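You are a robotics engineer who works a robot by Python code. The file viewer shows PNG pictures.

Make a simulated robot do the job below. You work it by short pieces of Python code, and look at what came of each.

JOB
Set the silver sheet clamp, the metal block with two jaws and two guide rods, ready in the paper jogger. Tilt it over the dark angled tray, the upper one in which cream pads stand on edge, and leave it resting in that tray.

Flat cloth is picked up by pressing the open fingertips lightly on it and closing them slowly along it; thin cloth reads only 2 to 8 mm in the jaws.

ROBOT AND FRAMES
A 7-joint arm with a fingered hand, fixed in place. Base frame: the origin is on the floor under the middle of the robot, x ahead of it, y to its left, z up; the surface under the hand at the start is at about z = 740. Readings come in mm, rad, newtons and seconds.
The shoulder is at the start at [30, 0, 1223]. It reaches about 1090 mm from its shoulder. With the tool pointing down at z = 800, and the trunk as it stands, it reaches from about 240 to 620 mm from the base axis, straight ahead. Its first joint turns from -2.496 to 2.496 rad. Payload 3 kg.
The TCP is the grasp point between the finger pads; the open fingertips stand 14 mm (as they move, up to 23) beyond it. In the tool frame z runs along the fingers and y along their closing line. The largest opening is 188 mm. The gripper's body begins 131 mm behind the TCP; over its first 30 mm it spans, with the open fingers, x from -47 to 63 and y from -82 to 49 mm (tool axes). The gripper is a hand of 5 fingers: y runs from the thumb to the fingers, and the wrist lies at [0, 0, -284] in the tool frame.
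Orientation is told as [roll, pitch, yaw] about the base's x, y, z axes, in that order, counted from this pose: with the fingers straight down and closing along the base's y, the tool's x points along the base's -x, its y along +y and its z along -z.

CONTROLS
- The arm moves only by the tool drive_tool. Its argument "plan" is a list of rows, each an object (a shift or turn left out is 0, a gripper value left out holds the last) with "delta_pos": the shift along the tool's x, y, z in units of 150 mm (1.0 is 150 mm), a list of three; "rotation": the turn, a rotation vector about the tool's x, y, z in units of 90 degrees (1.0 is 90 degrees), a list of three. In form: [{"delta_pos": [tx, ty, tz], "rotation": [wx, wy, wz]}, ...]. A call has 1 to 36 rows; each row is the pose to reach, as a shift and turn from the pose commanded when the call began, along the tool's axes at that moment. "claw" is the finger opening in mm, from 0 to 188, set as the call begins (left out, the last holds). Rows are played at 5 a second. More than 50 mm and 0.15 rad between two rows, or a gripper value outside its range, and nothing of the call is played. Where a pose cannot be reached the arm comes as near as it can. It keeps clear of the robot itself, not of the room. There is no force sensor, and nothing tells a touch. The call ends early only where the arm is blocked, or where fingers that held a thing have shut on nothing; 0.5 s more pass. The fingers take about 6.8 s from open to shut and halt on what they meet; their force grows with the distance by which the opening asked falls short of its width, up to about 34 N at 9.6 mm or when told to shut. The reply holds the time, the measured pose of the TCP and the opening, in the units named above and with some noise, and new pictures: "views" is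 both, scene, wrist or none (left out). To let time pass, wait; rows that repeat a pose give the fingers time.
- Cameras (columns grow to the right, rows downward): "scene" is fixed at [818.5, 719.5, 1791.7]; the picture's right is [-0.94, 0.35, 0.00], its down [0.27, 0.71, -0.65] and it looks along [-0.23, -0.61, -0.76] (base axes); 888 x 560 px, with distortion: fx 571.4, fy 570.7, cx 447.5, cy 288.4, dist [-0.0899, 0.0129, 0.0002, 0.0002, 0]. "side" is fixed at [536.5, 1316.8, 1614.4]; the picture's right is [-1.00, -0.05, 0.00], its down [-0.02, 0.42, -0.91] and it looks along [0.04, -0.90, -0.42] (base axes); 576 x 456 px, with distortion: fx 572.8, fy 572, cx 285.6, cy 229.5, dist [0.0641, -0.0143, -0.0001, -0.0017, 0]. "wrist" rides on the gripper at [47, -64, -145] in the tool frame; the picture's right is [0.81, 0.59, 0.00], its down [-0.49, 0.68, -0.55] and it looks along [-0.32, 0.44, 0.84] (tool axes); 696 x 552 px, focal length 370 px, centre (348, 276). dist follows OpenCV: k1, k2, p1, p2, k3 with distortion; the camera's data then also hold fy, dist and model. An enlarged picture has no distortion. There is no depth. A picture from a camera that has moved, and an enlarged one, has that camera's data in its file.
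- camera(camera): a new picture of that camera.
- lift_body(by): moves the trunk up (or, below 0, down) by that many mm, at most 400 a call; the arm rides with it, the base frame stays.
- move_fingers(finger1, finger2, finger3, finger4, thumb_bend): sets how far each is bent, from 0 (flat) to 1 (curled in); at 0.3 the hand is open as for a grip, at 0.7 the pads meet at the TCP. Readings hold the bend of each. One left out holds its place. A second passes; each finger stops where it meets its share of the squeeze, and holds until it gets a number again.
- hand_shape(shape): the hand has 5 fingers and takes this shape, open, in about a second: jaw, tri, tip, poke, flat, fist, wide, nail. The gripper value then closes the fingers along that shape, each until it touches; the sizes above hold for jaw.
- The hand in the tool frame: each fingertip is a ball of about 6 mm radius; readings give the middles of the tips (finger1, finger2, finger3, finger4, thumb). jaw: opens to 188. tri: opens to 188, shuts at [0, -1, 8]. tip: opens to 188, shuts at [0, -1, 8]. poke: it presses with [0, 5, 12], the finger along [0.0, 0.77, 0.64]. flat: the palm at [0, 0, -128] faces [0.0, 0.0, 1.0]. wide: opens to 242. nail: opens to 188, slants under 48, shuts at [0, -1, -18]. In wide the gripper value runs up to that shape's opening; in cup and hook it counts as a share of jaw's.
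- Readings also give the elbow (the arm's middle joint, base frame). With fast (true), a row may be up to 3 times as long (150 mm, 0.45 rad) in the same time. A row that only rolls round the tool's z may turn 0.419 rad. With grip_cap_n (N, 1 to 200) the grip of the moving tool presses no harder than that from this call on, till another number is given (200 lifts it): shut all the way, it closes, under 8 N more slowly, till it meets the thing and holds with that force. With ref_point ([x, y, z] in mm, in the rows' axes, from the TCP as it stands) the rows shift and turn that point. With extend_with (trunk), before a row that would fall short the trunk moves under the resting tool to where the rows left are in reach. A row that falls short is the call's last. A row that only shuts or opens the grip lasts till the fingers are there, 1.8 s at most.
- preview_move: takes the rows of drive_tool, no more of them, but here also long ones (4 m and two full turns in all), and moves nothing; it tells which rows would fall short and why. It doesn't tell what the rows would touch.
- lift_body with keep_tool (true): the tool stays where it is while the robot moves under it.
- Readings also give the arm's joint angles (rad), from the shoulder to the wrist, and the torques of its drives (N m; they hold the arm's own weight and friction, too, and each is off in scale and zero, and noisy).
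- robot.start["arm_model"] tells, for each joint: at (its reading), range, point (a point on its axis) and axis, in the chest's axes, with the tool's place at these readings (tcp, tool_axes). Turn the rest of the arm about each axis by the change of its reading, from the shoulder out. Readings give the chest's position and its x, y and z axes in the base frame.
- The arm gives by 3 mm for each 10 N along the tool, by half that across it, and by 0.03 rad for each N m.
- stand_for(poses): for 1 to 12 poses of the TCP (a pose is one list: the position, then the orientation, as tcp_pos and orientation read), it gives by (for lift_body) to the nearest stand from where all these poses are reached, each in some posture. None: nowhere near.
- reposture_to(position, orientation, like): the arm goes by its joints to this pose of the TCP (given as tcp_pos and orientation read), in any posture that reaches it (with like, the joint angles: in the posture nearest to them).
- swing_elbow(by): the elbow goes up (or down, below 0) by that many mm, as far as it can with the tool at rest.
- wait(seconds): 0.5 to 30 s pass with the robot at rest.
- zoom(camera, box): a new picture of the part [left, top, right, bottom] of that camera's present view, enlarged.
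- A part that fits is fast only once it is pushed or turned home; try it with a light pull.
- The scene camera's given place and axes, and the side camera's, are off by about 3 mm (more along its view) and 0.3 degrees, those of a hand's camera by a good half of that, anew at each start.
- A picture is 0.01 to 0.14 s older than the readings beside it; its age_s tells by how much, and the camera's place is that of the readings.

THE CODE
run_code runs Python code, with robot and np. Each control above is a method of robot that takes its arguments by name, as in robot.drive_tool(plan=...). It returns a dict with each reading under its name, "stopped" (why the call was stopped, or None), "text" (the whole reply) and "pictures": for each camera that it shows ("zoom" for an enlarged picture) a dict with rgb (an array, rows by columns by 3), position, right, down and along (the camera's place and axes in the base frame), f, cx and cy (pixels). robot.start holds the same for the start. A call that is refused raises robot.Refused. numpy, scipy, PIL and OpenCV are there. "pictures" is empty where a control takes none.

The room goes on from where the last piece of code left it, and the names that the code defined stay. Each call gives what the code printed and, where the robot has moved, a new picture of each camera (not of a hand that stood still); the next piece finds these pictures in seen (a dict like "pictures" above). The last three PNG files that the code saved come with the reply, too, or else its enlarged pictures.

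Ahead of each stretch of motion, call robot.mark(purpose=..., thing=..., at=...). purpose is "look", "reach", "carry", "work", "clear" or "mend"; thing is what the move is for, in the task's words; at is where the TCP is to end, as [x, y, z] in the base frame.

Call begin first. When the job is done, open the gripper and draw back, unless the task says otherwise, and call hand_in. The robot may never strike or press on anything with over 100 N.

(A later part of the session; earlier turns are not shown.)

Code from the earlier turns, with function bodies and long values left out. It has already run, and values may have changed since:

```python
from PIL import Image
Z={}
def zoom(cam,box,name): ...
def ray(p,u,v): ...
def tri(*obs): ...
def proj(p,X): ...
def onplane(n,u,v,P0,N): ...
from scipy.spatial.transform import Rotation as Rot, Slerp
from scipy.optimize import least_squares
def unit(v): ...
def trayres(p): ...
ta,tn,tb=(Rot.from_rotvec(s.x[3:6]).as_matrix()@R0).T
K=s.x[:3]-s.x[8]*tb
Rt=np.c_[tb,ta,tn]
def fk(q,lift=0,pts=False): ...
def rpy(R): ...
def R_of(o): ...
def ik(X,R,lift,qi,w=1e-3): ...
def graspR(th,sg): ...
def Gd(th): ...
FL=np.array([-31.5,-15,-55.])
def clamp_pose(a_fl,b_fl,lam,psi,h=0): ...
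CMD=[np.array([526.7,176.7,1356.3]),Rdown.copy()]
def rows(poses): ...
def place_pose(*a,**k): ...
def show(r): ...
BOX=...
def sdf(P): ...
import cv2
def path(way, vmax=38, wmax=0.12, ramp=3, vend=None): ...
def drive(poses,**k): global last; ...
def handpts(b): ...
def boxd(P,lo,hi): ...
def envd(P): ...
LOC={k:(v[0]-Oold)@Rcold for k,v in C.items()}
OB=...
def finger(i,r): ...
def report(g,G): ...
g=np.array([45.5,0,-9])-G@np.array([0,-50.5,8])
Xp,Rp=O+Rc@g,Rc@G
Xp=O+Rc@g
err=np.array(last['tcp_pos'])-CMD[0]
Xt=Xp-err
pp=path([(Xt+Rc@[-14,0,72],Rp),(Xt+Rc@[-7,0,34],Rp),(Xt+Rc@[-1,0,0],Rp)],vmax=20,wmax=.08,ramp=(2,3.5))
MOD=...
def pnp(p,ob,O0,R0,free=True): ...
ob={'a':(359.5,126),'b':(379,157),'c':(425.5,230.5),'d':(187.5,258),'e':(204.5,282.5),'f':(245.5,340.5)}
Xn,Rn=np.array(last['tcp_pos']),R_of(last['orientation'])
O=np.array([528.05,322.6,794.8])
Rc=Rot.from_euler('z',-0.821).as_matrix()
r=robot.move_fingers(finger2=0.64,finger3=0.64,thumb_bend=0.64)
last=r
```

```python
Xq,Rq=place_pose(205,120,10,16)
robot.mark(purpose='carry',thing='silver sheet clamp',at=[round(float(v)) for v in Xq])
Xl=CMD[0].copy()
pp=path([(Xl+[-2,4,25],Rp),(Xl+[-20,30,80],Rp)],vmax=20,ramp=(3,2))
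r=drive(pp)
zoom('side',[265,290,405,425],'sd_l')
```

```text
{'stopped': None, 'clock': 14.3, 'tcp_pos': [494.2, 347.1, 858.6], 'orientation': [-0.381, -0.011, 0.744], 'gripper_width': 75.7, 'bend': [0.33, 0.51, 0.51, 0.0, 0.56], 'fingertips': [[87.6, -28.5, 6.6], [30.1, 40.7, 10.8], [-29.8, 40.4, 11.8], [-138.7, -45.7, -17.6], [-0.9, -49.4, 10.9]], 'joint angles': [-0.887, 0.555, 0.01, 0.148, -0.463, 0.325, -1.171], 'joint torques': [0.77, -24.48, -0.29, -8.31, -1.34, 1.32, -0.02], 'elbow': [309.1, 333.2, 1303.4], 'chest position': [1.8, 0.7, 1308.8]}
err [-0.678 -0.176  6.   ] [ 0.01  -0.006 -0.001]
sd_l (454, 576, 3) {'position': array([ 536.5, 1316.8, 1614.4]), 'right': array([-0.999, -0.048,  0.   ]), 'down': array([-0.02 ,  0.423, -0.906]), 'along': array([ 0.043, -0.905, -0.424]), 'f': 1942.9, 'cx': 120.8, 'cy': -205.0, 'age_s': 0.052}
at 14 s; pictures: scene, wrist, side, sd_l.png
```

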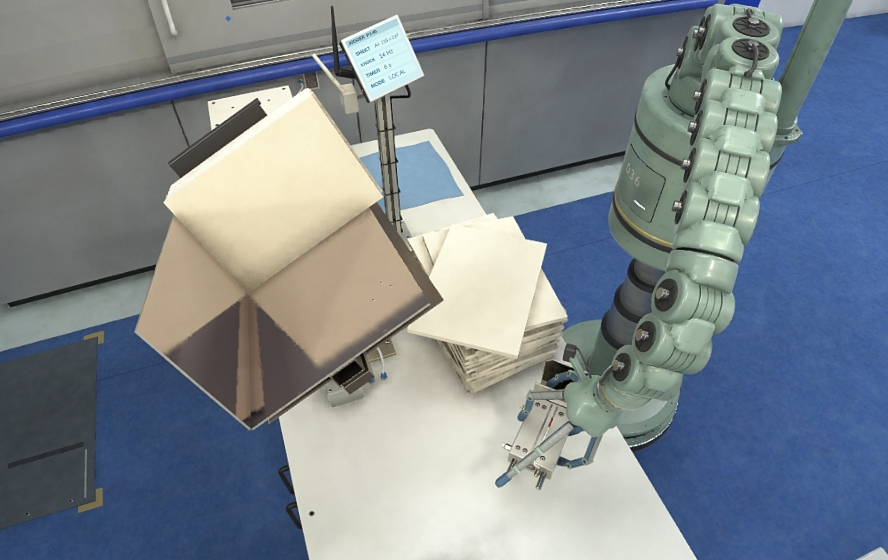

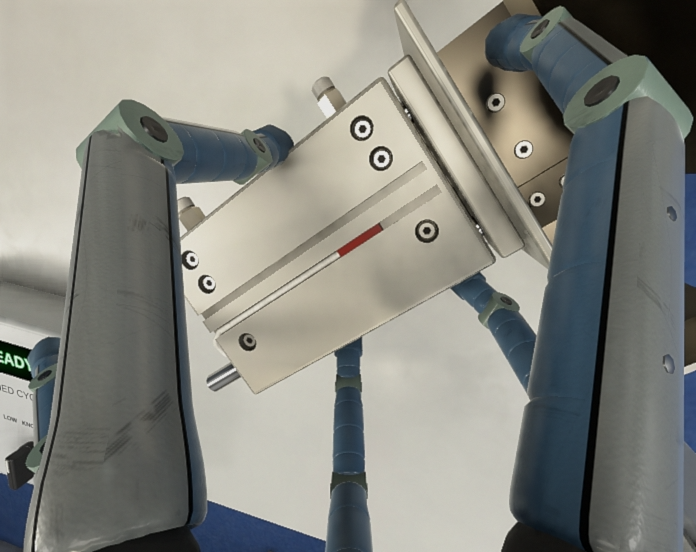

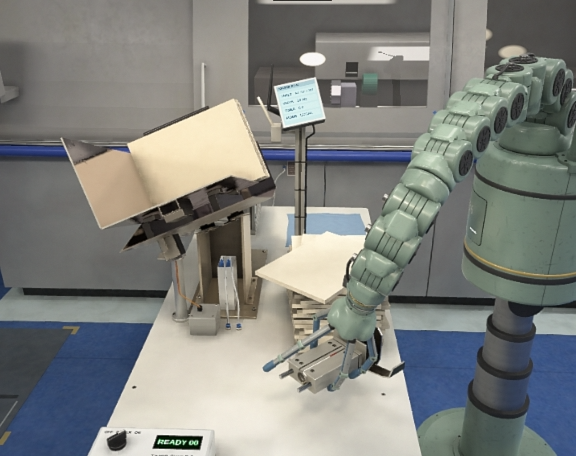

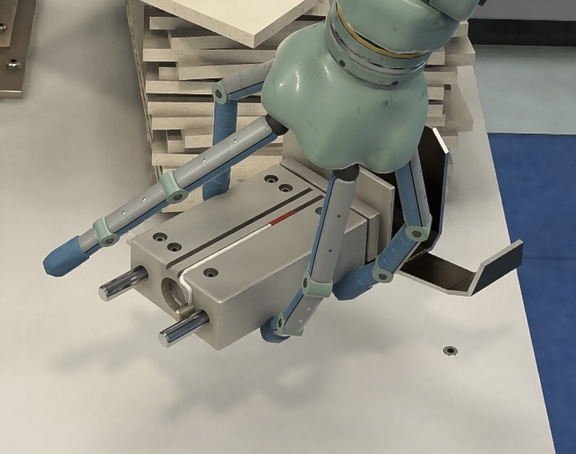

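```python
ob={'a':(362,128),'b':(381,158.5),'c':(427,230.5),'d':(191,259.5),'e':(207.5,284),'f':(247.5,341.5)}
Xn,Rn=np.array(last['tcp_pos']),R_of(last['orientation'])
o_,r_=pnp(seen['wrist'],ob,O+[-20,30,80],Rc);g=(Xn-o_)@r_;G=r_.T@Rn
print(g,G,(np.array(last['fingertips'])@G.T+g))
CMD[0],CMD[1]=Xn.copy(),Rn.copy()
def clamppts():
    P=[]
    for lo,hi in BOX.values():
        ax=[np.linspace(l,h,max(2,int((h-l)/6))) for l,h in zip(lo,hi)];P.append(np.stack(np.meshgrid(*ax),-1).reshape(-1,3))
    t=np.linspace(0,2*np.pi,36);P.append(np.c_[31.5*np.cos(t),-15+31.5*np.sin(t),np.full(36,-55)])
    return np.vstack(P)
CP=clamppts()
def allpts(x,R):
    RR=[np.hypot(*t[:2]) for t in last['fingertips']]
    return x+np.vstack([handpts(RR),(CP-g)@G])@R.T
def carry(a_fl,b_fl,lam,psi):
    Xq,Rq=place_pose(a_fl,b_fl,lam,psi);sl=Slerp([0,1],Rot.from_matrix([CMD[1],Rq]))
    Xh=Xq+35*tn+35*tb+28*ta
    way=[(np.array([455,340,1020.]),sl(.15).as_matrix()),(np.array([485,190,1210.]),sl(.55).as_matrix()),(np.array([610,95,1285.]),sl(.9).as_matrix()),(Xh,Rq)]
    return path(way,vmax=36,wmax=.08,ramp=(3,4)),(Xq,Rq)
for a_fl,lam,psi in ((205,4,16),(205,8,16),(205,12,16),(195,8,16),(195,8,18),(190,8,20),(215,8,14)):
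    pp,q=carry(a_fl,118,lam,psi)
    t=robot.preview_move(plan=rows(pp+[((pp[-1][0]+q[0])/2,q[1]),q]))['text']
    print(a_fl,lam,psi,len(pp),q[0],t.split('\n')[0][:260])
pp,q=carry(205,118,8,16)
for x,R in pp+[q]:print(x.round(),{a:round(v) for a,v in envd(allpts(x,R)).items() if v<120})
```

```text
res 0.51
[ -2.545 -13.299 -14.855] [[-0.014 -0.918  0.395]
 [-1.     0.006 -0.021]
 [ 0.017 -0.395 -0.918]] [[  24.992 -101.198   -8.156]
 [ -36.087  -43.362  -40.355]
 [ -34.563   16.5    -42.174]
 [  34.447  125.451   17.021]
 [  47.148  -12.944   -5.345]]
205 4 16 24 [ 746.249   42.892 1174.828] would fall short: row 20, 21, 22, 23, 24 (row 20: joint 7 at its end (1 is at the shoulder); short by 20.0 mm and 0.017 rad; another posture of the arm reaches the last pose; with extend_with the robot looks for a place from which the rows are in reach)
205 8 16 24 [ 746.478   43.86  1175.117] every row is in reach
205 12 16 24 [ 746.771   44.819 1175.373] every row is in reach
195 8 16 24 [ 755.65    45.144 1171.346] would fall short: row 24 (row 24: the arm can't take that pose from this posture; short by 5.0 mm and 0.0 rad; the last pose is in reach with the trunk moved by 50.0 mm; with extend_with the robot looks for a place from which the rows are in reach)
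195 8 18 24 [ 754.391   44.954 1172.514] every row is in reach
190 8 20 24 [ 757.679   45.425 1171.755] every row is in reach
215 8 14 24 [ 738.524   42.785 1177.681] every row is in reach
[491. 347. 866.] {'stack': 55, 'top': 52}
[485. 347. 885.] {'stack': 55, 'top': 49}
[475. 346. 916.] {'stack': 54, 'top': 54}
[465. 345. 950.] {'stack': 54, 'top': 55}
[458. 343. 984.] {'stack': 57, 'top': 65}
[ 455.  340. 1020.] {'stack': 75, 'top': 78}
[ 456.  331. 1054.] {'stack': 96, 'top': 94}
[ 458.  313. 1084.] {'stack': 118, 'top': 112, 'under': 117}
[ 461.  292. 1112.] {'under': 91}
[ 466.  268. 1138.] {'under': 69}
[ 471.  242. 1162.] {'under': 57}
[ 477.  217. 1186.] {'floor': 112, 'under': 55}
[ 485.  191. 1209.] {'floor': 108, 'under': 61}
[ 499.  168. 1231.] {'floor': 104, 'under': 61}
[ 521.  148. 1250.] {'floor': 91, 'under': 67}
[ 547.  129. 1266.] {'floor': 83, 'under': 74}
[ 575.  112. 1279.] {'floor': 81, 'under': 80}
[ 606.   97. 1285.] {'floor': 78, 'under': 87, 'pads': 102}
[ 639.   84. 1281.] {'floor': 64, 'under': 90, 'pads': 78}
[ 671.   73. 1270.] {'floor': 56, 'under': 89, 'pads': 63}
[ 699.   66. 1254.] {'floor': 48, 'under': 86, 'pads': 52}
[ 719.   63. 1241.] {'floor': 40, 'under': 83, 'pads': 44}
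[ 731.   61. 1232.] {'floor': 36, 'under': 81, 'pads': 40}
[ 735.   61. 1228.] {'floor': 35, 'under': 80, 'pads': 38}
[ 746.   44. 1175.] {'floor': 0, 'under': 42, 'pads': 3}
at 14 s; pictures: scene, wrist, side
```

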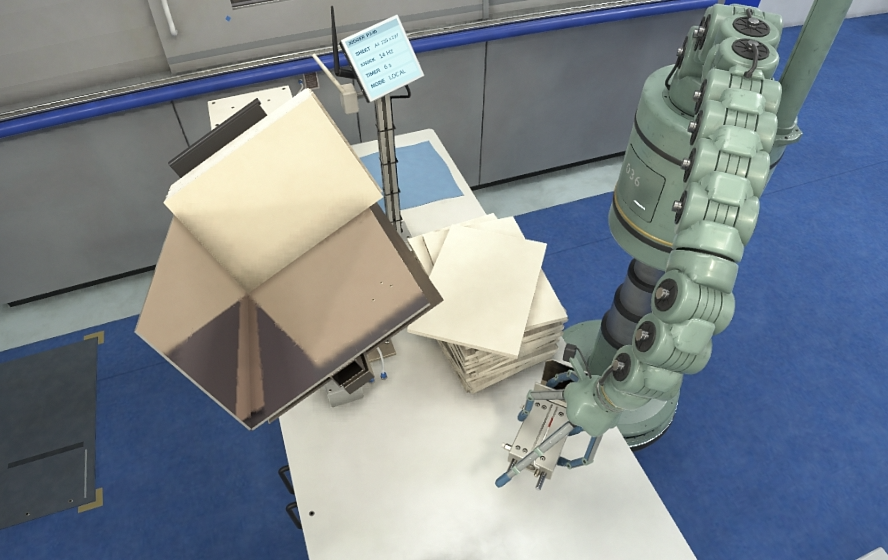

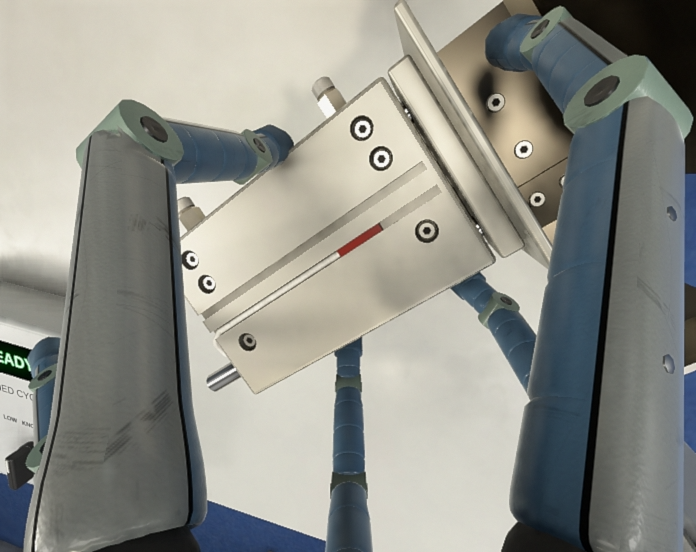

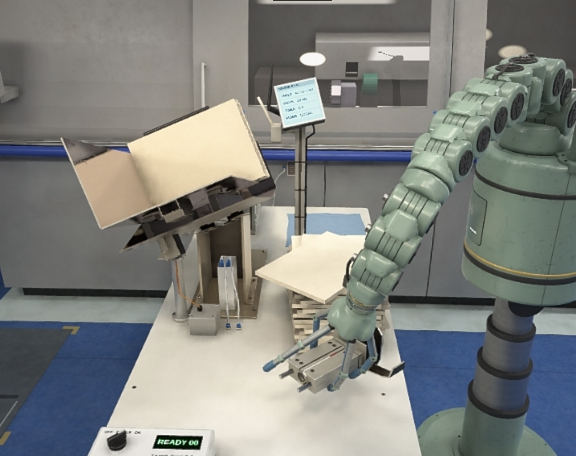

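```python
def track(im0,im1,pts,w=11):
    g0,g1=[cv2.cvtColor(i,cv2.COLOR_RGB2GRAY) for i in (im0,im1)]
    p0=np.float32(pts).reshape(-1,1,2);p1,st,_=cv2.calcOpticalFlowPyrLK(g0,g1,p0,None,winSize=(2*w+1,2*w+1),maxLevel=1);return p1.reshape(-1,2)
w0=seen['wrist'];r=robot.wait(seconds=1);show(r);last=r
w1=robot.camera(camera='wrist')['pictures']['wrist']
pts=list(ob.values())+[(495,102),(523,149),(537,199)]
print(track(w0['rgb'],w1['rgb'],pts)-pts)
zoom('wrist',[220,90,340,190],'wr_th')
zoom('scene',[500,385,570,440],'sc_th')
```

```text
{'stopped': None, 'clock': 15.3, 'tcp_pos': [494.6, 346.8, 858.3], 'orientation': [-0.381, -0.011, 0.744], 'gripper_width': 75.7, 'bend': [0.33, 0.51, 0.51, 0.0, 0.56], 'fingertips': [[87.6, -28.5, 6.6], [30.1, 40.7, 10.8], [-29.8, 40.4, 11.8], [-138.7, -45.7, -17.6], [-0.9, -49.4, 10.9]], 'joint angles': [-0.887, 0.555, 0.012, 0.147, -0.463, 0.325, -1.171], 'joint torques': [0.48, -24.74, -0.28, -8.53, -1.38, 1.24, -0.03], 'elbow': [309.3, 334.8, 1300.4], 'chest position': [1.8, 0.7, 1308.8]}
[[-0.023  0.027]
 [-0.018  0.01 ]
 [-0.011 -0.006]
 [-0.011  0.025]
 [-0.015  0.041]
 [-0.005  0.012]
 [-0.05   0.008]
 [-0.07   0.008]
 [-0.027 -0.001]]
wr_th (552, 696, 3) {'position': array([ 461.9,  312.5, 1015.9]), 'right': array([-0.963, -0.148, -0.227]), 'down': array([-0.206,  0.944,  0.258]), 'along': array([ 0.176,  0.295, -0.939]), 'f': 2040.8, 'cx': 723.4, 'cy': 1026.7, 'age_s': 0.024}
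sc_th (562, 888, 3) {'position': array([ 818.5,  719.5, 1791.7]), 'right': array([-0.937,  0.349,  0.   ]), 'down': array([ 0.265,  0.711, -0.651]), 'along': array([-0.228, -0.61 , -0.759]), 'f': 5696.4, 'cx': -435.4, 'cy': -967.0, 'age_s': 0.106}
at 15 s; pictures: scene, wrist, side, wr_th.png, sc_th.png
```

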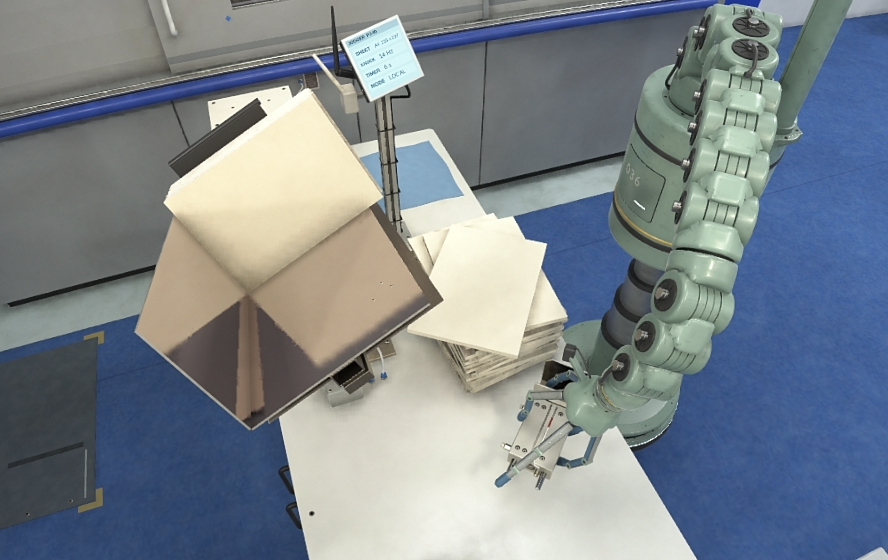

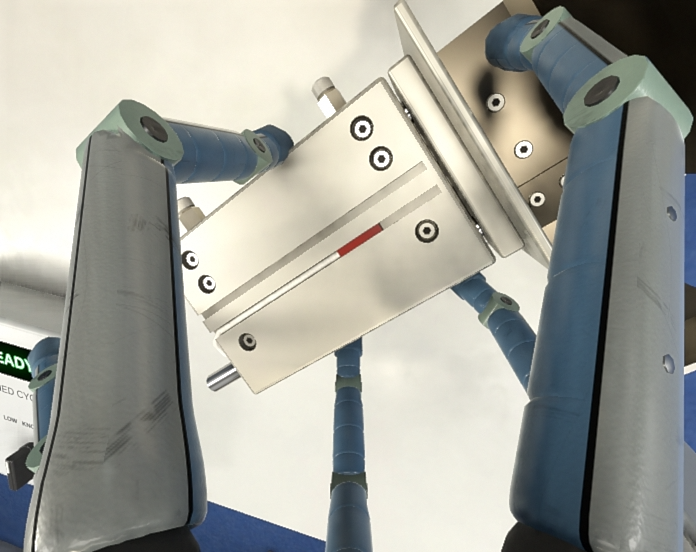

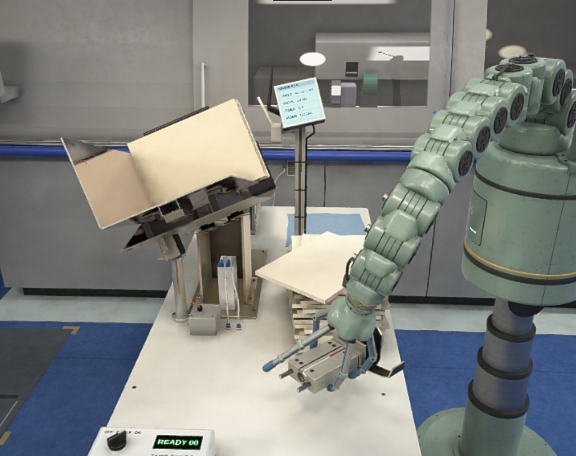

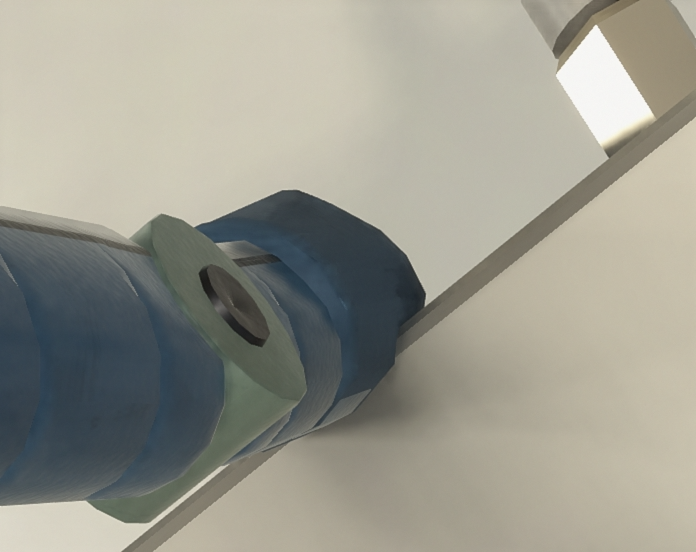

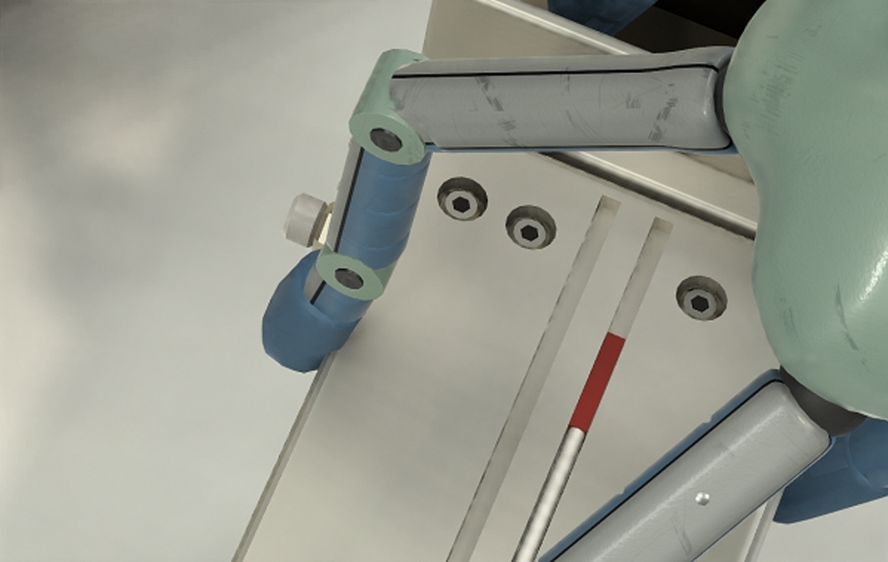

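```python
def carry(a_fl,b_fl,lam,psi):
    Xq,Rq=place_pose(a_fl,b_fl,lam,psi);sl=Slerp([0,1],Rot.from_matrix([CMD[1],Rq]))
    Xh=Xq+35*tn+30*tb+28*ta
    way=[(np.array([460,330,1020.]),sl(.15).as_matrix()),(np.array([488,190,1205.]),sl(.55).as_matrix()),(np.array([610,92,1272.]),sl(.9).as_matrix()),(Xh,Rq)]
    return path(way,vmax=33,wmax=.08,ramp=(4,5)),(Xq,Rq)
pp,q=carry(203,118,10,16)
dm=min(min(envd(allpts(x,R)).values()) for x,R in pp)
t=robot.preview_move(plan=rows(pp+[q]))['text'];print(len(pp),dm,t[:200])
if t.startswith('every') and dm>28:
    r=drive(pp)
    zoom('scene',[230,170,470,370],'sc_h')
    zoom('side',[130,100,310,240],'sd_h')
```

```text
26 31.965909204120777 every row is in reach
fingertips at the last pose, as now bent (base frame): [[762.0, -42.0, 1150.0], [707.0, 31.0, 1148.0], [719.0, 88.0, 1165.0], [814.0, 162.0, 1239.0], [798.0, 37.0, 1174.0]]
{'stopped': None, 'clock': 21.5, 'tcp_pos': [740.3, 58.4, 1226.8], 'orientation': [-0.204, -0.28, 1.37], 'gripper_width': 76.0, 'bend': [0.33, 0.51, 0.51, 0.0, 0.56], 'fingertips': [[87.6, -28.5, 6.6], [30.1, 40.7, 10.8], [-29.8, 40.4, 11.8], [-138.7, -45.7, -17.6], [-0.9, -49.4, 10.9]], 'joint angles': [-0.073, 0.487, 0.079, -0.103, 0.241, 0.616, -2.901], 'joint torques': [-1.77, -29.45, 1.26, -14.83, 1.44, -4.2, -0.02], 'elbow': [460.6, -8.5, 1477.2], 'chest position': [1.5, -0.2, 1313.5]}
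err [2.942 1.732 0.922] [-0.004  0.005  0.003]
sc_h (562, 888, 3) {'position': array([ 818.5,  719.5, 1791.7]), 'right': array([-0.937,  0.349,  0.   ]), 'down': array([ 0.265,  0.711, -0.651]), 'along': array([-0.228, -0.61 , -0.759]), 'f': 1578.3, 'cx': 718.4, 'cy': 333.1, 'age_s': 0.057}
sd_h (454, 576, 3) {'position': array([ 536.5, 1316.8, 1614.4]), 'right': array([-0.999, -0.048,  0.   ]), 'down': array([-0.02 ,  0.423, -0.906]), 'along': array([ 0.043, -0.905, -0.424]), 'f': 1842.4, 'cx': 497.3, 'cy': 418.1, 'age_s': 0.069}
at 22 s; pictures: scene, wrist, side, sc_h.png, sd_h.png
```

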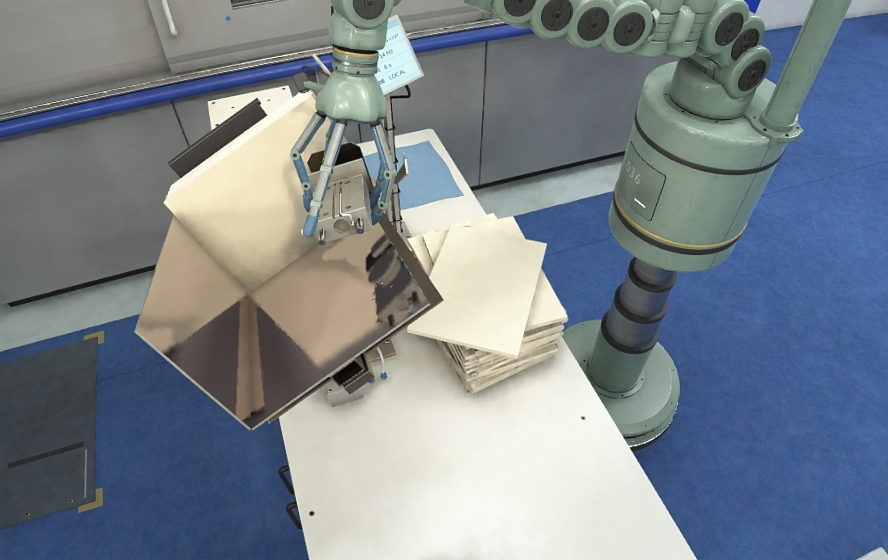

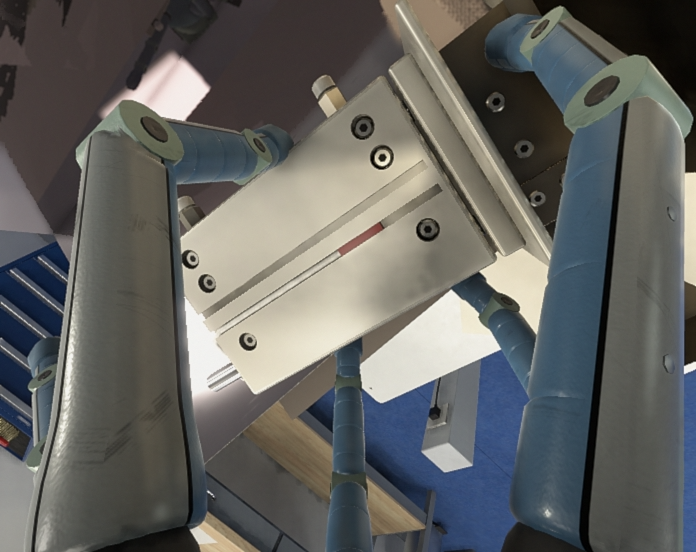

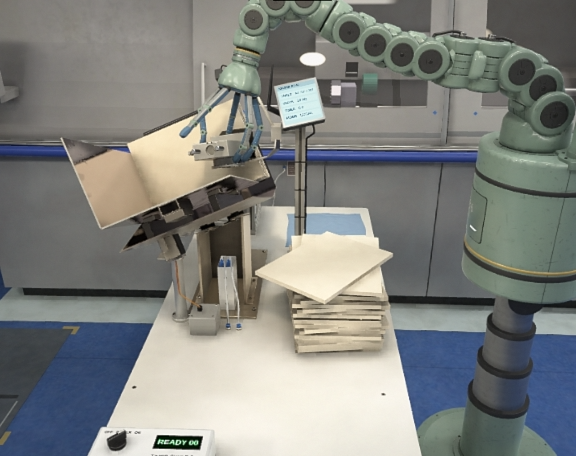

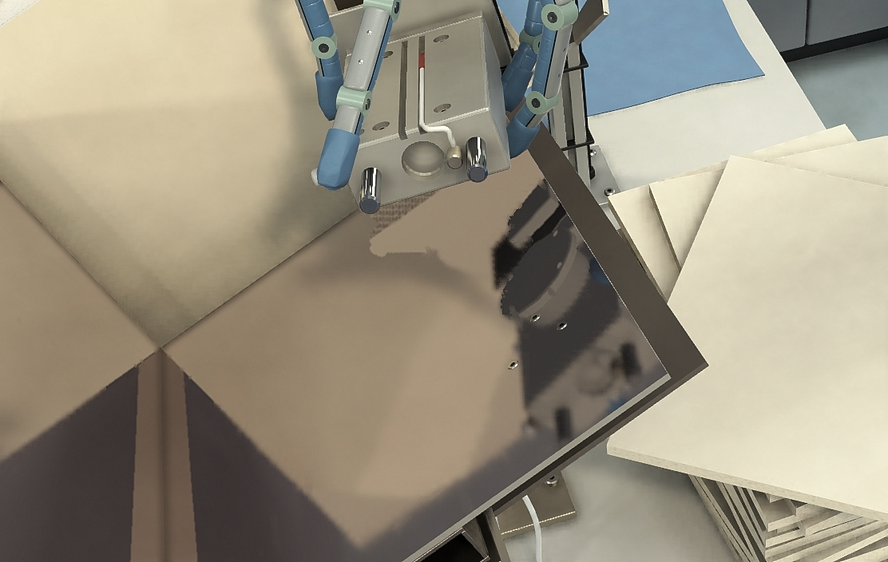

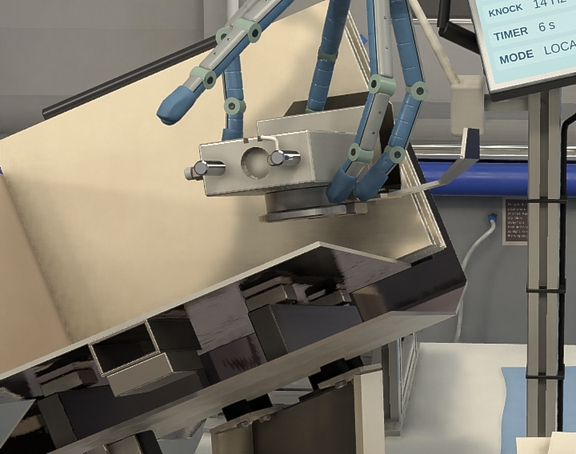

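```python
ob2=dict(zip(ob,[(363,127),(382.5,157),(428,229.5),(191,259),(207.5,283),(248.5,341)]))
Xn,Rn=np.array(last['tcp_pos']),R_of(last['orientation'])
o_,r_=pnp(seen['wrist'],ob2,Xn-Rn@G.T@g,Rn@G.T);print((Xn-o_)@r_,r_.T@Rn)
def line(im,p,A,B,c):
    P=np.linspace(A,B,60);P=P[(P-p['position'])@p['along']>30]
    if len(P)>1:cv2.polylines(im,[np.round(proj(p,P)*16).astype(np.int32)],False,c,1,cv2.LINE_AA,4)
def overlay(nm,o_,r_):
    p=Z[nm];im=p['rgb'].copy();Tt=lambda *v:K+Rt@np.array(v,float)
    for A,B in [((0,0,0),(388,0,0)),((388,0,0),(388,269,0)),((388,269,0),(0,269,0)),((0,0,0),(0,298,0)),((0,298,0),(0,298,212)),((0,0,0),(0,0,212))]:line(im,p,Tt(*A),Tt(*B),(255,0,0))
    Cc=lambda *v:o_+r_@np.array(v,float)
    for A,B in [((39,62,0),(-39,62,0)),((39,62,-35),(-39,62,-35)),((-39,62,0),(-39,62,-35)),((39,62,0),(39,62,-35)),((-39,62,0),(-39,-62,0)),((34,-128,34),(-34,-128,34))]:line(im,p,Cc(*A),Cc(*B),(0,255,0))
    t=np.linspace(0,2*np.pi,25)
    for u,v in zip(t,t[1:]):line(im,p,Cc(31.5*np.cos(u),-15+31.5*np.sin(u),-55),Cc(31.5*np.cos(v),-15+31.5*np.sin(v),-55),(0,255,0))
    Image.fromarray(im).save(nm+'_o.png')
zoom('wrist',[170,230,560,520],'wr_h');zoom('side',[180,120,290,205],'sd_h2');zoom('scene',[280,130,450,320],'sc_h2')
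for nm in ('wr_h','sd_h2','sc_h2'):overlay(nm,o_,r_)
```

```text
res 0.37
[ -4.055 -11.041 -14.027] [[-0.01  -0.922  0.387]
 [-1.     0.001 -0.024]
 [ 0.022 -0.387 -0.922]]
wr_h (552, 696, 3) {'position': array([ 754.5,  -34.3, 1361.8]), 'right': array([-0.713, -0.616, -0.336]), 'down': array([-0.686,  0.511,  0.518]), 'along': array([-0.147,  0.6  , -0.787]), 'f': 659.8, 'cx': 317.7, 'cy': 99.3, 'age_s': 0.041}
sd_h2 (454, 576, 3) {'position': array([ 536.5, 1316.8, 1614.4]), 'right': array([-0.999, -0.048,  0.   ]), 'down': array([-0.02 ,  0.423, -0.906]), 'along': array([ 0.043, -0.905, -0.424]), 'f': 3007.9, 'cx': 552.8, 'cy': 578.5, 'age_s': 0.069}
sc_h2 (562, 888, 3) {'position': array([ 818.5,  719.5, 1791.7]), 'right': array([-0.937,  0.349,  0.   ]), 'down': array([ 0.265,  0.711, -0.651]), 'along': array([-0.228, -0.61 , -0.759]), 'f': 1665.2, 'cx': 688.1, 'cy': 469.3, 'age_s': 0.057}
at 22 s; pictures: wr_h_o.png, sd_h2_o.png, sc_h2_o.png
```

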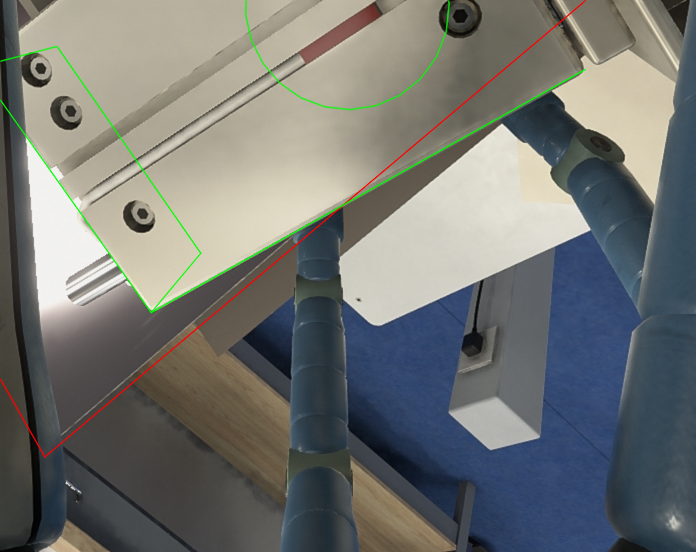

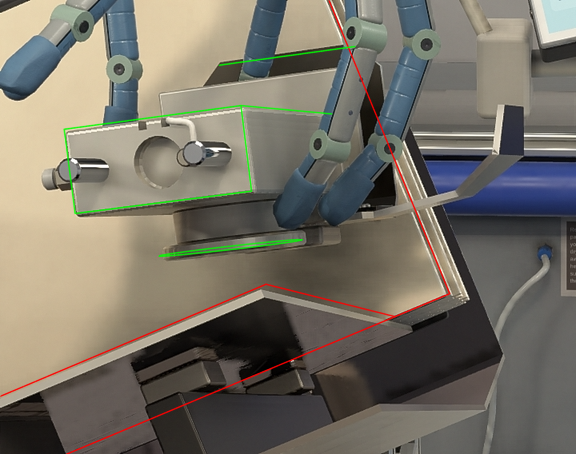

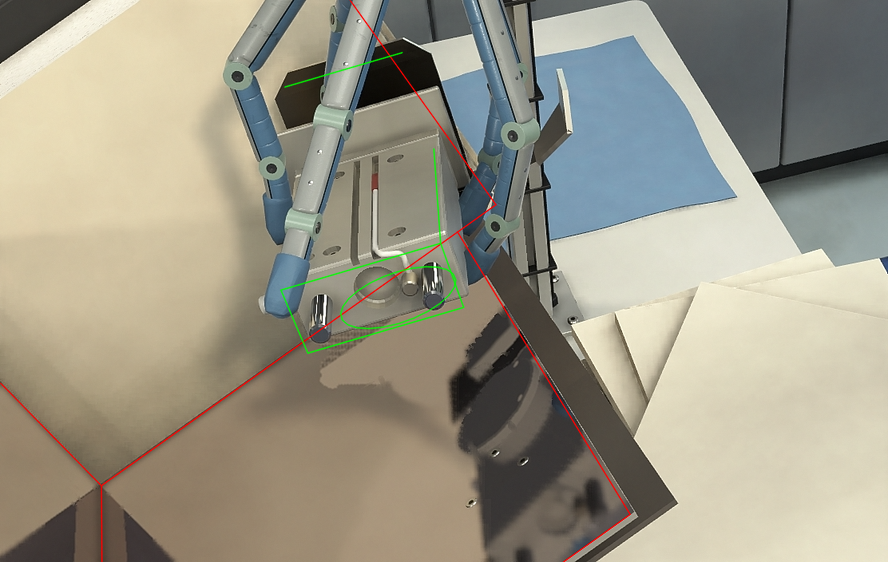

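```python
zoom('scene',[395,270,455,320],'sc_k1');zoom('side',[215,160,285,205],'sd_k1');zoom('scene',[310,160,390,250],'sc_k2')
Z['wr_now']=seen['wrist']
```

```text
sc_k1 (562, 888, 3) {'position': array([ 818.5,  719.5, 1791.7]), 'right': array([-0.937,  0.349,  0.   ]), 'down': array([ 0.265,  0.711, -0.651]), 'along': array([-0.228, -0.61 , -0.759]), 'f': 6405.9, 'cx': 696.5, 'cy': 207.0, 'age_s': 0.057}
sd_k1 (454, 576, 3) {'position': array([ 536.5, 1316.8, 1614.4]), 'right': array([-0.999, -0.048,  0.   ]), 'down': array([-0.02 ,  0.423, -0.906]), 'along': array([ 0.043, -0.905, -0.424]), 'f': 4716.8, 'cx': 580.5, 'cy': 614.4, 'age_s': 0.069}
sc_k2 (562, 888, 3) {'position': array([ 818.5,  719.5, 1791.7]), 'right': array([-0.937,  0.349,  0.   ]), 'down': array([ 0.265,  0.711, -0.651]), 'along': array([-0.228, -0.61 , -0.759]), 'f': 3519.2, 'cx': 1049.0, 'cy': 799.5, 'age_s': 0.057}
at 22 s; pictures: sc_k1.png, sd_k1.png, sc_k2.png
```

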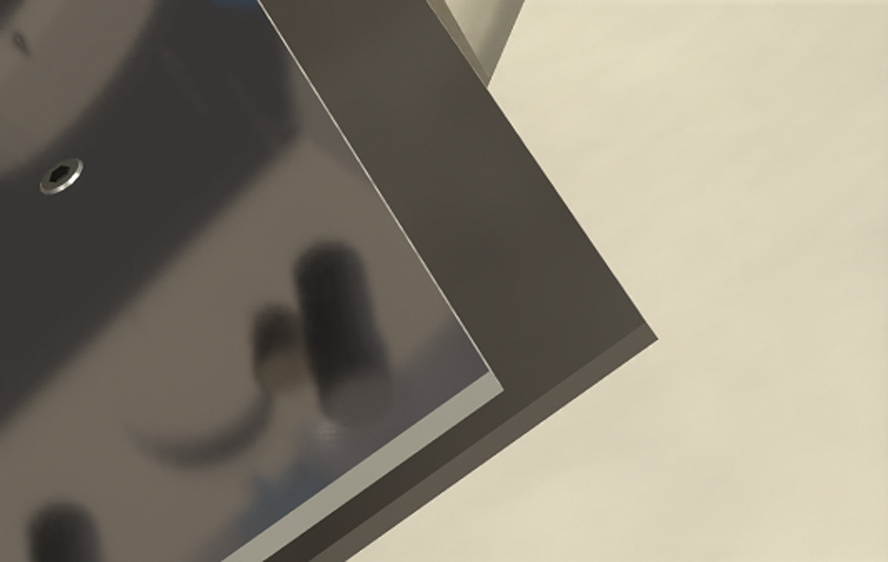

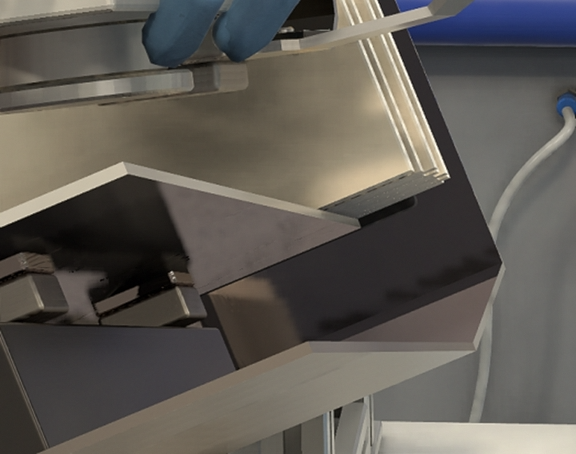

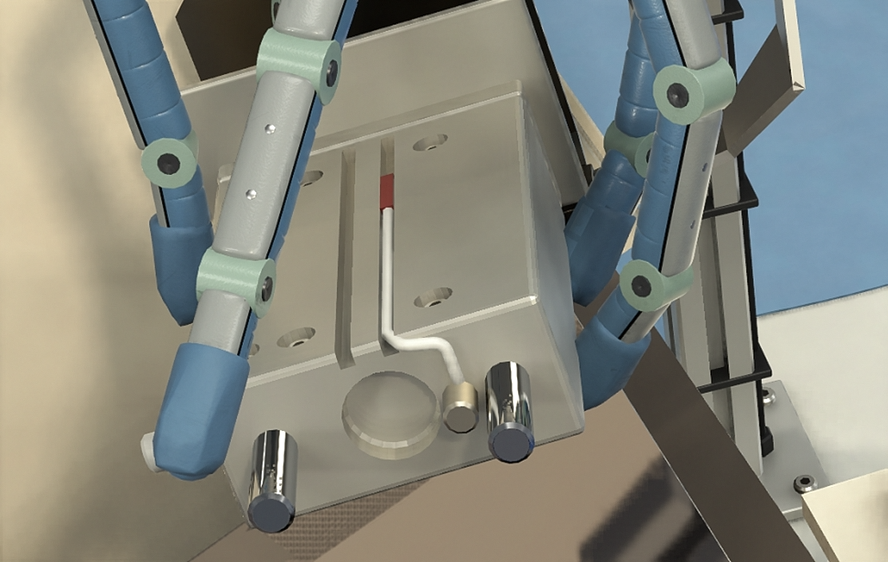

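```python
camof=lambda nm:{'sc':0,'sd':1,'wr':2}[nm[:2]]
def corr(p,c):
    M=np.c_[p['right'],p['down'],p['along']];M2=M@Rot.from_rotvec(c[3:]).as_matrix()
    q=dict(p);q['position']=p['position']+M@c[:3];q['right'],q['down'],q['along']=M2.T;return q
names=['screw_a','screw_b','screw_c','screw_d','screw_e','screw_f','top_rl','top_rr','top_fl','top_fr','bot_rl','bot_rr','rod1','rod2','jaw_top_l','jaw_top_r','tab_top_near']
L0_=np.array([LOC[k] for k in names])
OBS=[] # (pose index, picture, name, uv)
def addo(i,nm,d):
    for k,uv in d.items():OBS.append((i,nm,names.index(k),uv))
addo(0,'sc_clamp',{'screw_a':(346,220),'screw_b':(371,225),'screw_c':(431,236),'screw_d':(329,382),'screw_e':(355,387),'screw_f':(418,400),'rod1':(321,482),'rod2':(430,504),'jaw_top_l':(362,58),'jaw_top_r':(484,79),'tab_top_near':(612,208)})
addo(0,'sd_clamp',{'screw_a':(217,175),'screw_b':(237,183),'screw_c':(288,204),'screw_d':(130,267),'screw_e':(151,276),'screw_f':(204,300),'rod1':(87,343),'rod2':(176,386),'jaw_top_l':(279,55),'jaw_top_r':(386,93),'tab_top_near':(474,236)})
addo(0,'wr_clamp',{'screw_a':(222,256),'screw_b':(248,254),'screw_c':(311,249),'screw_d':(217,440),'screw_e':(241,438),'screw_f':(300,435),'top_rl':(199,466),'top_rr':(341,457),'top_fl':(203,224),'top_fr':(359,212),'jaw_top_l':(229,72),'jaw_top_r':(378,62),'tab_top_near':(509,146)})
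addo(0,'sc_c2',{'top_rl':(269,296),'top_rr':(578,354),'bot_rl':(249,353),'bot_rr':(555,412)})
addo(0,'sd_c1',{'top_rl':(60,283),'top_rr':(213,351),'bot_rl':(58,340),'bot_rr':(209,414)})
for nm in OB:addo(1,nm,OB[nm])
addo(2,'wr_now',{'screw_'+k:v for k,v in ob2.items()})
addo(2,'wr_h',{'top_rr':(152,311),'top_fr':(581,70)})
addo(2,'sc_k2',{'screw_c':(430,143),'screw_f':(434,298),'screw_e':(296,338),'top_rr':(535,300),'top_fr':(520,94),'bot_rr':(583,431),'rod1':(271,513),'rod2':(512,444),'tab_top_near':(797,87)})
addo(2,'sc_h2',{'jaw_top_l':(289,72),'jaw_top_r':(405,38)})
addo(2,'sd_h2',{'top_rl':(66,132),'top_rr':(244,109),'bot_rl':(77,216),'bot_rr':(252,194),'rod1':(69,170),'rod2':(190,154),'jaw_top_l':(219,63),'tab_top_near':(500,106)})
TO=[((1,0,1),'sc_t1',(272,334)),((1,0,1),'sd_t1',(115,70)),((1,0,0),'sc_t1',(513,529)),((1,0,0),'sd_t1',(230,340)),
((1,1,0),'sc_k1',(490,371)),((1,1,0),'sd_k1',(124,162)),((1,1,0),'wr_tray',(360,473)),((0,0,0),'sc_t1',(509,258)),((0,0,1),'sc_t1',(354,97)),((0,0,1),'sd_t1',(320,117)),((2,1,0),'sc_t1',(756,85)),((2,1,0),'sd_k1',(319,208))]
def unpack(x):
    cams=x[:18].reshape(3,6);Kk=x[18:21];RT=Rot.from_rotvec(x[21:24]).as_matrix()@Rt;dims=x[24:28]
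    poses=[(np.r_[x[28:30],x[34]],Rot.from_euler('z',x[30]).as_matrix()),(np.r_[x[31:33],x[34]],Rot.from_euler('z',x[33]).as_matrix()),(x[35:38],Rot.from_rotvec(x[38:41]).as_matrix()@r_)]
    return cams,Kk,RT,dims,poses,L0_+x[41:].reshape(-1,3)
def res(x):
    cams,Kk,RT,dims,poses,Lp=unpack(x);out=[];cache={}
    def cam(nm):
        if nm not in cache:cache[nm]=corr(Z[nm],cams[camof(nm)])
        return cache[nm]
    def add(X,nm,uv,s):
        p=cam(nm);out.extend((proj(p,X)[0]-uv)*((X-p['position'])@p['along'])/p['f']/s)
    for i,nm,j,uv in OBS:add(poses[i][0]+poses[i][1]@Lp[j],nm,uv,.8)
    for (ib,ia,iN),nm,uv in TO:add(Kk+RT@[[0,dims[0],dims[3]][ib],ia*dims[1],iN*dims[2]],nm,uv,.8)
    p=cam('wr_h')
    for uv in ((62,434),(180,335)):
        o,d=ray(p,*uv);N=unit(np.cross(d,RT[:,0]));out.append((Kk+RT@[0,dims[1],0]-o)@N/1.)
    out.extend((cams/np.array([[3,3,4,.005,.005,.005]]*2+[[1.8,1.8,2,.003,.003,.003]])).ravel());out.extend(x[41:]/1.);out.append(dims[3]/3)
    return np.array(out)
x0=np.r_[np.zeros(18),K,0,0,0,388,269,185,0,447.8,324.4,-.561,527.5,323,-.824,793.5,o_,0,0,0,np.zeros(L0_.size)]
s=least_squares(res,x0,x_scale='jac');cams,K2,Rt2,dims,poses,Lp=unpack(s.x)
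print('rms',np.sqrt(np.mean(s.fun**2)),np.abs(s.fun).max());print(cams);print(K2,Rt2.T,dims);print(poses)
print('sd',np.sqrt(np.diag(np.linalg.inv(s.jac.T@s.jac)))[18:41])
o2,r2=poses[2];print('g',(Xn-o2)@r2,r2.T@Rn);print('tips',(Xn+np.array(last['fingertips'])@Rn.T-o2)@r2)
print('flange edge in tray',(o2+r2@FL-K2)@Rt2,'old',(o_+r_@FL-K)@Rt);print(Rt2.T@r2)
print(dict(zip(names,Lp.round(1).tolist())))
```

```text
rms 1.3850814639115392 16.85924269198384
[[-1.87   3.771  2.495  0.    -0.001  0.   ]
 [ 0.682 -3.402  0.418 -0.002 -0.001  0.003]
 [ 0.968 -0.38  -0.322 -0.002 -0.002  0.   ]]
[ 928.3    -18.194 1010.739] [[ 0.018  0.928  0.373]
 [-0.919 -0.131  0.371]
 [ 0.393 -0.35   0.85 ]] [384.769 266.761 183.585   3.702]
[(array([449.929, 324.916, 792.629]), array([[ 0.846,  0.533,  0.   ],
       [-0.533,  0.846, -0.   ],
       [-0.   ,  0.   ,  1.   ]])), (array([527.428, 322.922, 792.629]), array([[ 0.677,  0.736,  0.   ],
       [-0.736,  0.677, -0.   ],
       [-0.   ,  0.   ,  1.   ]])), (array([ 747.682,   62.973, 1242.178]), array([[ 0.98 ,  0.181,  0.08 ],
       [-0.148,  0.939, -0.31 ],
       [-0.131,  0.292,  0.947]]))]
sd [1.376 1.88  1.744 0.002 0.002 0.002 2.139 0.703 0.689 2.081 1.106 0.888 0.004 1.094 0.798 0.005 1.641 1.045 0.978 1.371 0.004 0.006 0.004]
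g [ -4.542 -10.129 -13.735] [[-0.012 -0.941  0.337]
 [-1.     0.006 -0.018]
 [ 0.015 -0.338 -0.941]]
tips [[ 23.471 -98.006  -8.984]
 [-39.565 -40.178 -37.179]
 [-38.233  19.69  -38.936]
 [ 34.182 128.594  16.134]
 [ 45.646  -9.727  -7.33 ]]
flange edge in tray [145.212 255.749  35.355] old [153.04  257.988  35.903]
[[-0.169  0.983  0.067]
 [-0.93  -0.181  0.319]
 [ 0.326 -0.009  0.945]]
{'screw_a': [29.4, -46.3, 1.0], 'screw_b': [16.3, -46.2, 1.3], 'screw_c': [-15.8, -46.3, 1.7], 'screw_d': [29.4, 47.4, 0.4], 'screw_e': [16.4, 47.4, 0.9], 'screw_f': [-15.8, 47.8, 1.5], 'top_rl': [38.8, 61.7, -0.9], 'top_rr': [-39.1, 62.1, 1.6], 'top_fl': [39.3, -61.8, 0.4], 'top_fr': [-39.1, -61.8, 1.7], 'bot_rl': [39.0, 60.9, -35.3], 'bot_rr': [-39.9, 62.3, -32.8], 'rod1': [26.8, 93.1, -17.1], 'rod2': [-27.1, 94.1, -15.3], 'jaw_top_l': [34.1, -128.4, 33.7], 'jaw_top_r': [-33.3, -128.0, 36.1], 'tab_top_near': [-110.3, -84.8, -6.0]}
at 22 s; pictures: none, as the robot has not moved
```

```python
s=least_squares(res,s.x,x_scale='jac',loss='cauchy',f_scale=1.5);cams,K2,Rt2,dims,poses,Lp=unpack(s.x)
for k in np.where(np.abs(s.fun)>2.5)[0]:
    j=k//2;print(k,round(s.fun[k],1),(OBS[j][:2],names[OBS[j][2]]) if j<len(OBS) else (TO[j-len(OBS)] if j-len(OBS)<len(TO) else ''))
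print(cams);print(K2,Rt2.T,dims);print(poses[1][0])
o2,r2=poses[2];print('g',(Xn-o2)@r2,r2.T@Rn);print('tips',(Xn+np.array(last['fingertips'])@Rn.T-o2)@r2)
print('flange edge in tray',(o2+r2@FL-K2)@Rt2);print(Rt2.T@r2)
print(dict(zip(names,Lp.round(1).tolist())))
pS=corr(Z['sd_h2'],cams[1]);Z['sd_h2c']=pS
for uv in ((165,259),(305,244),(339,242)):
    for Lq in (-15,-60,-110):print(uv,((onplane('sd_h2c',*uv,o2+r2[:,1]*Lq,r2[:,1])-o2)@r2).round(1))
```

```text
163 -27.7 ((2, 'sc_k2'), 'tab_top_near')
189 2.9 ((1, 0, 0), 'sc_t1', (513, 529))
[[-2.1    2.038  3.891 -0.002  0.    -0.001]
 [ 0.353 -1.172 -1.196  0.    -0.     0.003]
 [ 1.601  0.284 -0.708 -0.001 -0.001 -0.   ]]
[ 927.029  -14.616 1012.951] [[ 0.019  0.928  0.373]
 [-0.919 -0.131  0.371]
 [ 0.393 -0.35   0.85 ]] [381.529 266.327 183.641   1.961]
[526.449 323.107 793.405]
g [ -3.118  -9.616 -14.477] [[-0.008 -0.927  0.376]
 [-1.     0.005 -0.011]
 [ 0.008 -0.376 -0.927]]
tips [[ 25.04  -97.413  -9.147]
 [-37.026 -39.645 -39.531]
 [-35.871  20.239 -40.847]
 [ 33.775 129.056  17.848]
 [ 46.763  -9.062  -6.017]]
flange edge in tray [140.95  257.939  36.004]
[[-0.175  0.982  0.066]
 [-0.942 -0.186  0.28 ]
 [ 0.287 -0.013  0.958]]
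{'screw_a': [29.4, -46.3, 0.9], 'screw_b': [16.3, -46.2, 1.2], 'screw_c': [-15.7, -46.4, 1.0], 'screw_d': [29.3, 47.6, 0.6], 'screw_e': [16.3, 47.5, 1.0], 'screw_f': [-15.8, 47.7, 1.1], 'top_rl': [38.8, 61.8, 0.1], 'top_rr': [-39.1, 61.8, 0.9], 'top_fl': [39.2, -61.8, 0.2], 'top_fr': [-38.9, -61.8, 0.4], 'bot_rl': [39.2, 61.5, -34.1], 'bot_rr': [-39.3, 62.3, -33.7], 'rod1': [26.9, 93.6, -16.1], 'rod2': [-27.0, 94.2, -15.7], 'jaw_top_l': [33.6, -128.4, 33.9], 'jaw_top_r': [-33.4, -128.2, 34.7], 'tab_top_near': [-110.7, -85.7, -3.4]}
(165, 259) [ 31.4 -15.  -55.7]
(165, 259) [ 48.3 -60.  -55.5]
(165, 259) [  67.2 -110.   -55.2]
(305, 244) [-34. -15. -56.]
(305, 244) [-19.4 -60.  -55.8]
(305, 244) [  -3.1 -110.   -55.5]
(339, 242) [-49.5 -15.  -56.8]
(339, 242) [-35.5 -60.  -56.6]
(339, 242) [ -19.8 -110.   -56.3]
at 22 s; pictures: none, as the robot has not moved
```

```python
K,Rt=K2+2*Rt2[:,0],Rt2;tb,ta,tn=Rt.T;g=(Xn-o2)@r2;G=r2.T@Rn;FL=np.array([-32.5,-15,-55.7])
def envd(P):
    Q=(P-K)@Rt
    return dict(floor=boxd(Q,[-60,-4,-8],[380,267,0]),under=boxd(Q,[-80,-20,-90],[320,290,-45]),wall=boxd(Q,[-60,-8,0],[380,0,185]),pads=boxd(Q,[-70,0,0],[0,300,215]))
CMD[0],CMD[1]=Xn.copy(),Rn.copy()
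for a_fl,lam,psi in ((205,9,14),(200,9,15),(200,9,16),(195,9,16),(192,9,17),(190,9,18),(200,6,16)):
    q=place_pose(a_fl,124,lam,psi);pp=path([(q[0]+12*tn+4*tb+5*ta,q[1]),q],vmax=10,ramp=(2,3))
    print(a_fl,lam,psi,len(pp),q[0],{a:round(v,1) for a,v in envd(allpts(*q)).items()},robot.preview_move(plan=rows(pp))['text'].split('\n')[0][:200])
```

```text
205 9 14 7 [ 748.615   64.281 1183.292] {'floor': np.float64(1.0), 'under': np.float64(46.0), 'wall': np.float64(145.5), 'pads': np.float64(3.0)} would fall short: row 2, 3, 4, 5, 6, 7 (row 2: the arm can't take that pose from this posture; short by 6.0 mm and 0.017 rad; the last pose is in reach with the trunk moved by 50.0 mm; with extend_wit
200 9 15 7 [ 752.589   64.836 1182.055] {'floor': np.float64(1.0), 'under': np.float64(44.9), 'wall': np.float64(141.4), 'pads': np.float64(3.1)} would fall short: row 2, 3, 4, 5, 6, 7 (row 2: the arm can't take that pose from this posture; short by 7.0 mm and 0.017 rad; the last pose is in reach with the trunk moved by 50.0 mm; with extend_wit
200 9 16 7 [ 751.956   64.744 1182.665] {'floor': np.float64(1.0), 'under': np.float64(44.0), 'wall': np.float64(142.4), 'pads': np.float64(3.2)} would fall short: row 3, 4 (row 3: the arm can't take that pose from this posture; short by 9.0 mm and 0.017 rad; another posture of the arm reaches the last pose; with extend_with the robot looks for
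195 9 16 8 [ 756.553   65.397 1180.808] {'floor': np.float64(1.0), 'under': np.float64(43.5), 'wall': np.float64(137.4), 'pads': np.float64(3.2)} would fall short: row 2, 3, 4, 5, 6, 7, 8 (row 2: the arm can't take that pose from this posture; short by 4.0 mm and 0.0 rad; the last pose is in reach with the trunk moved by 50.0 mm; with extend_wi
192 9 17 8 [ 758.667   65.702 1180.293] {'floor': np.float64(1.0), 'under': np.float64(42.5), 'wall': np.float64(135.4), 'pads': np.float64(3.3)} would fall short: row 3, 4, 5, 6 (row 3: the arm can't take that pose from this posture; short by 8.0 mm and 0.017 rad; another posture of the arm reaches the last pose; with extend_with the robot loo
190 9 18 8 [ 759.853   65.881 1180.14 ] {'floor': np.float64(1.0), 'under': np.float64(41.5), 'wall': np.float64(134.4), 'pads': np.float64(3.4)} every row is in reach
200 6 16 7 [ 751.594   64.025 1182.536] {'floor': np.float64(1.0), 'under': np.float64(43.6), 'wall': np.float64(145.5), 'pads': np.float64(4.5)} every row is in reach
at 22 s; pictures: scene, wrist, side
```

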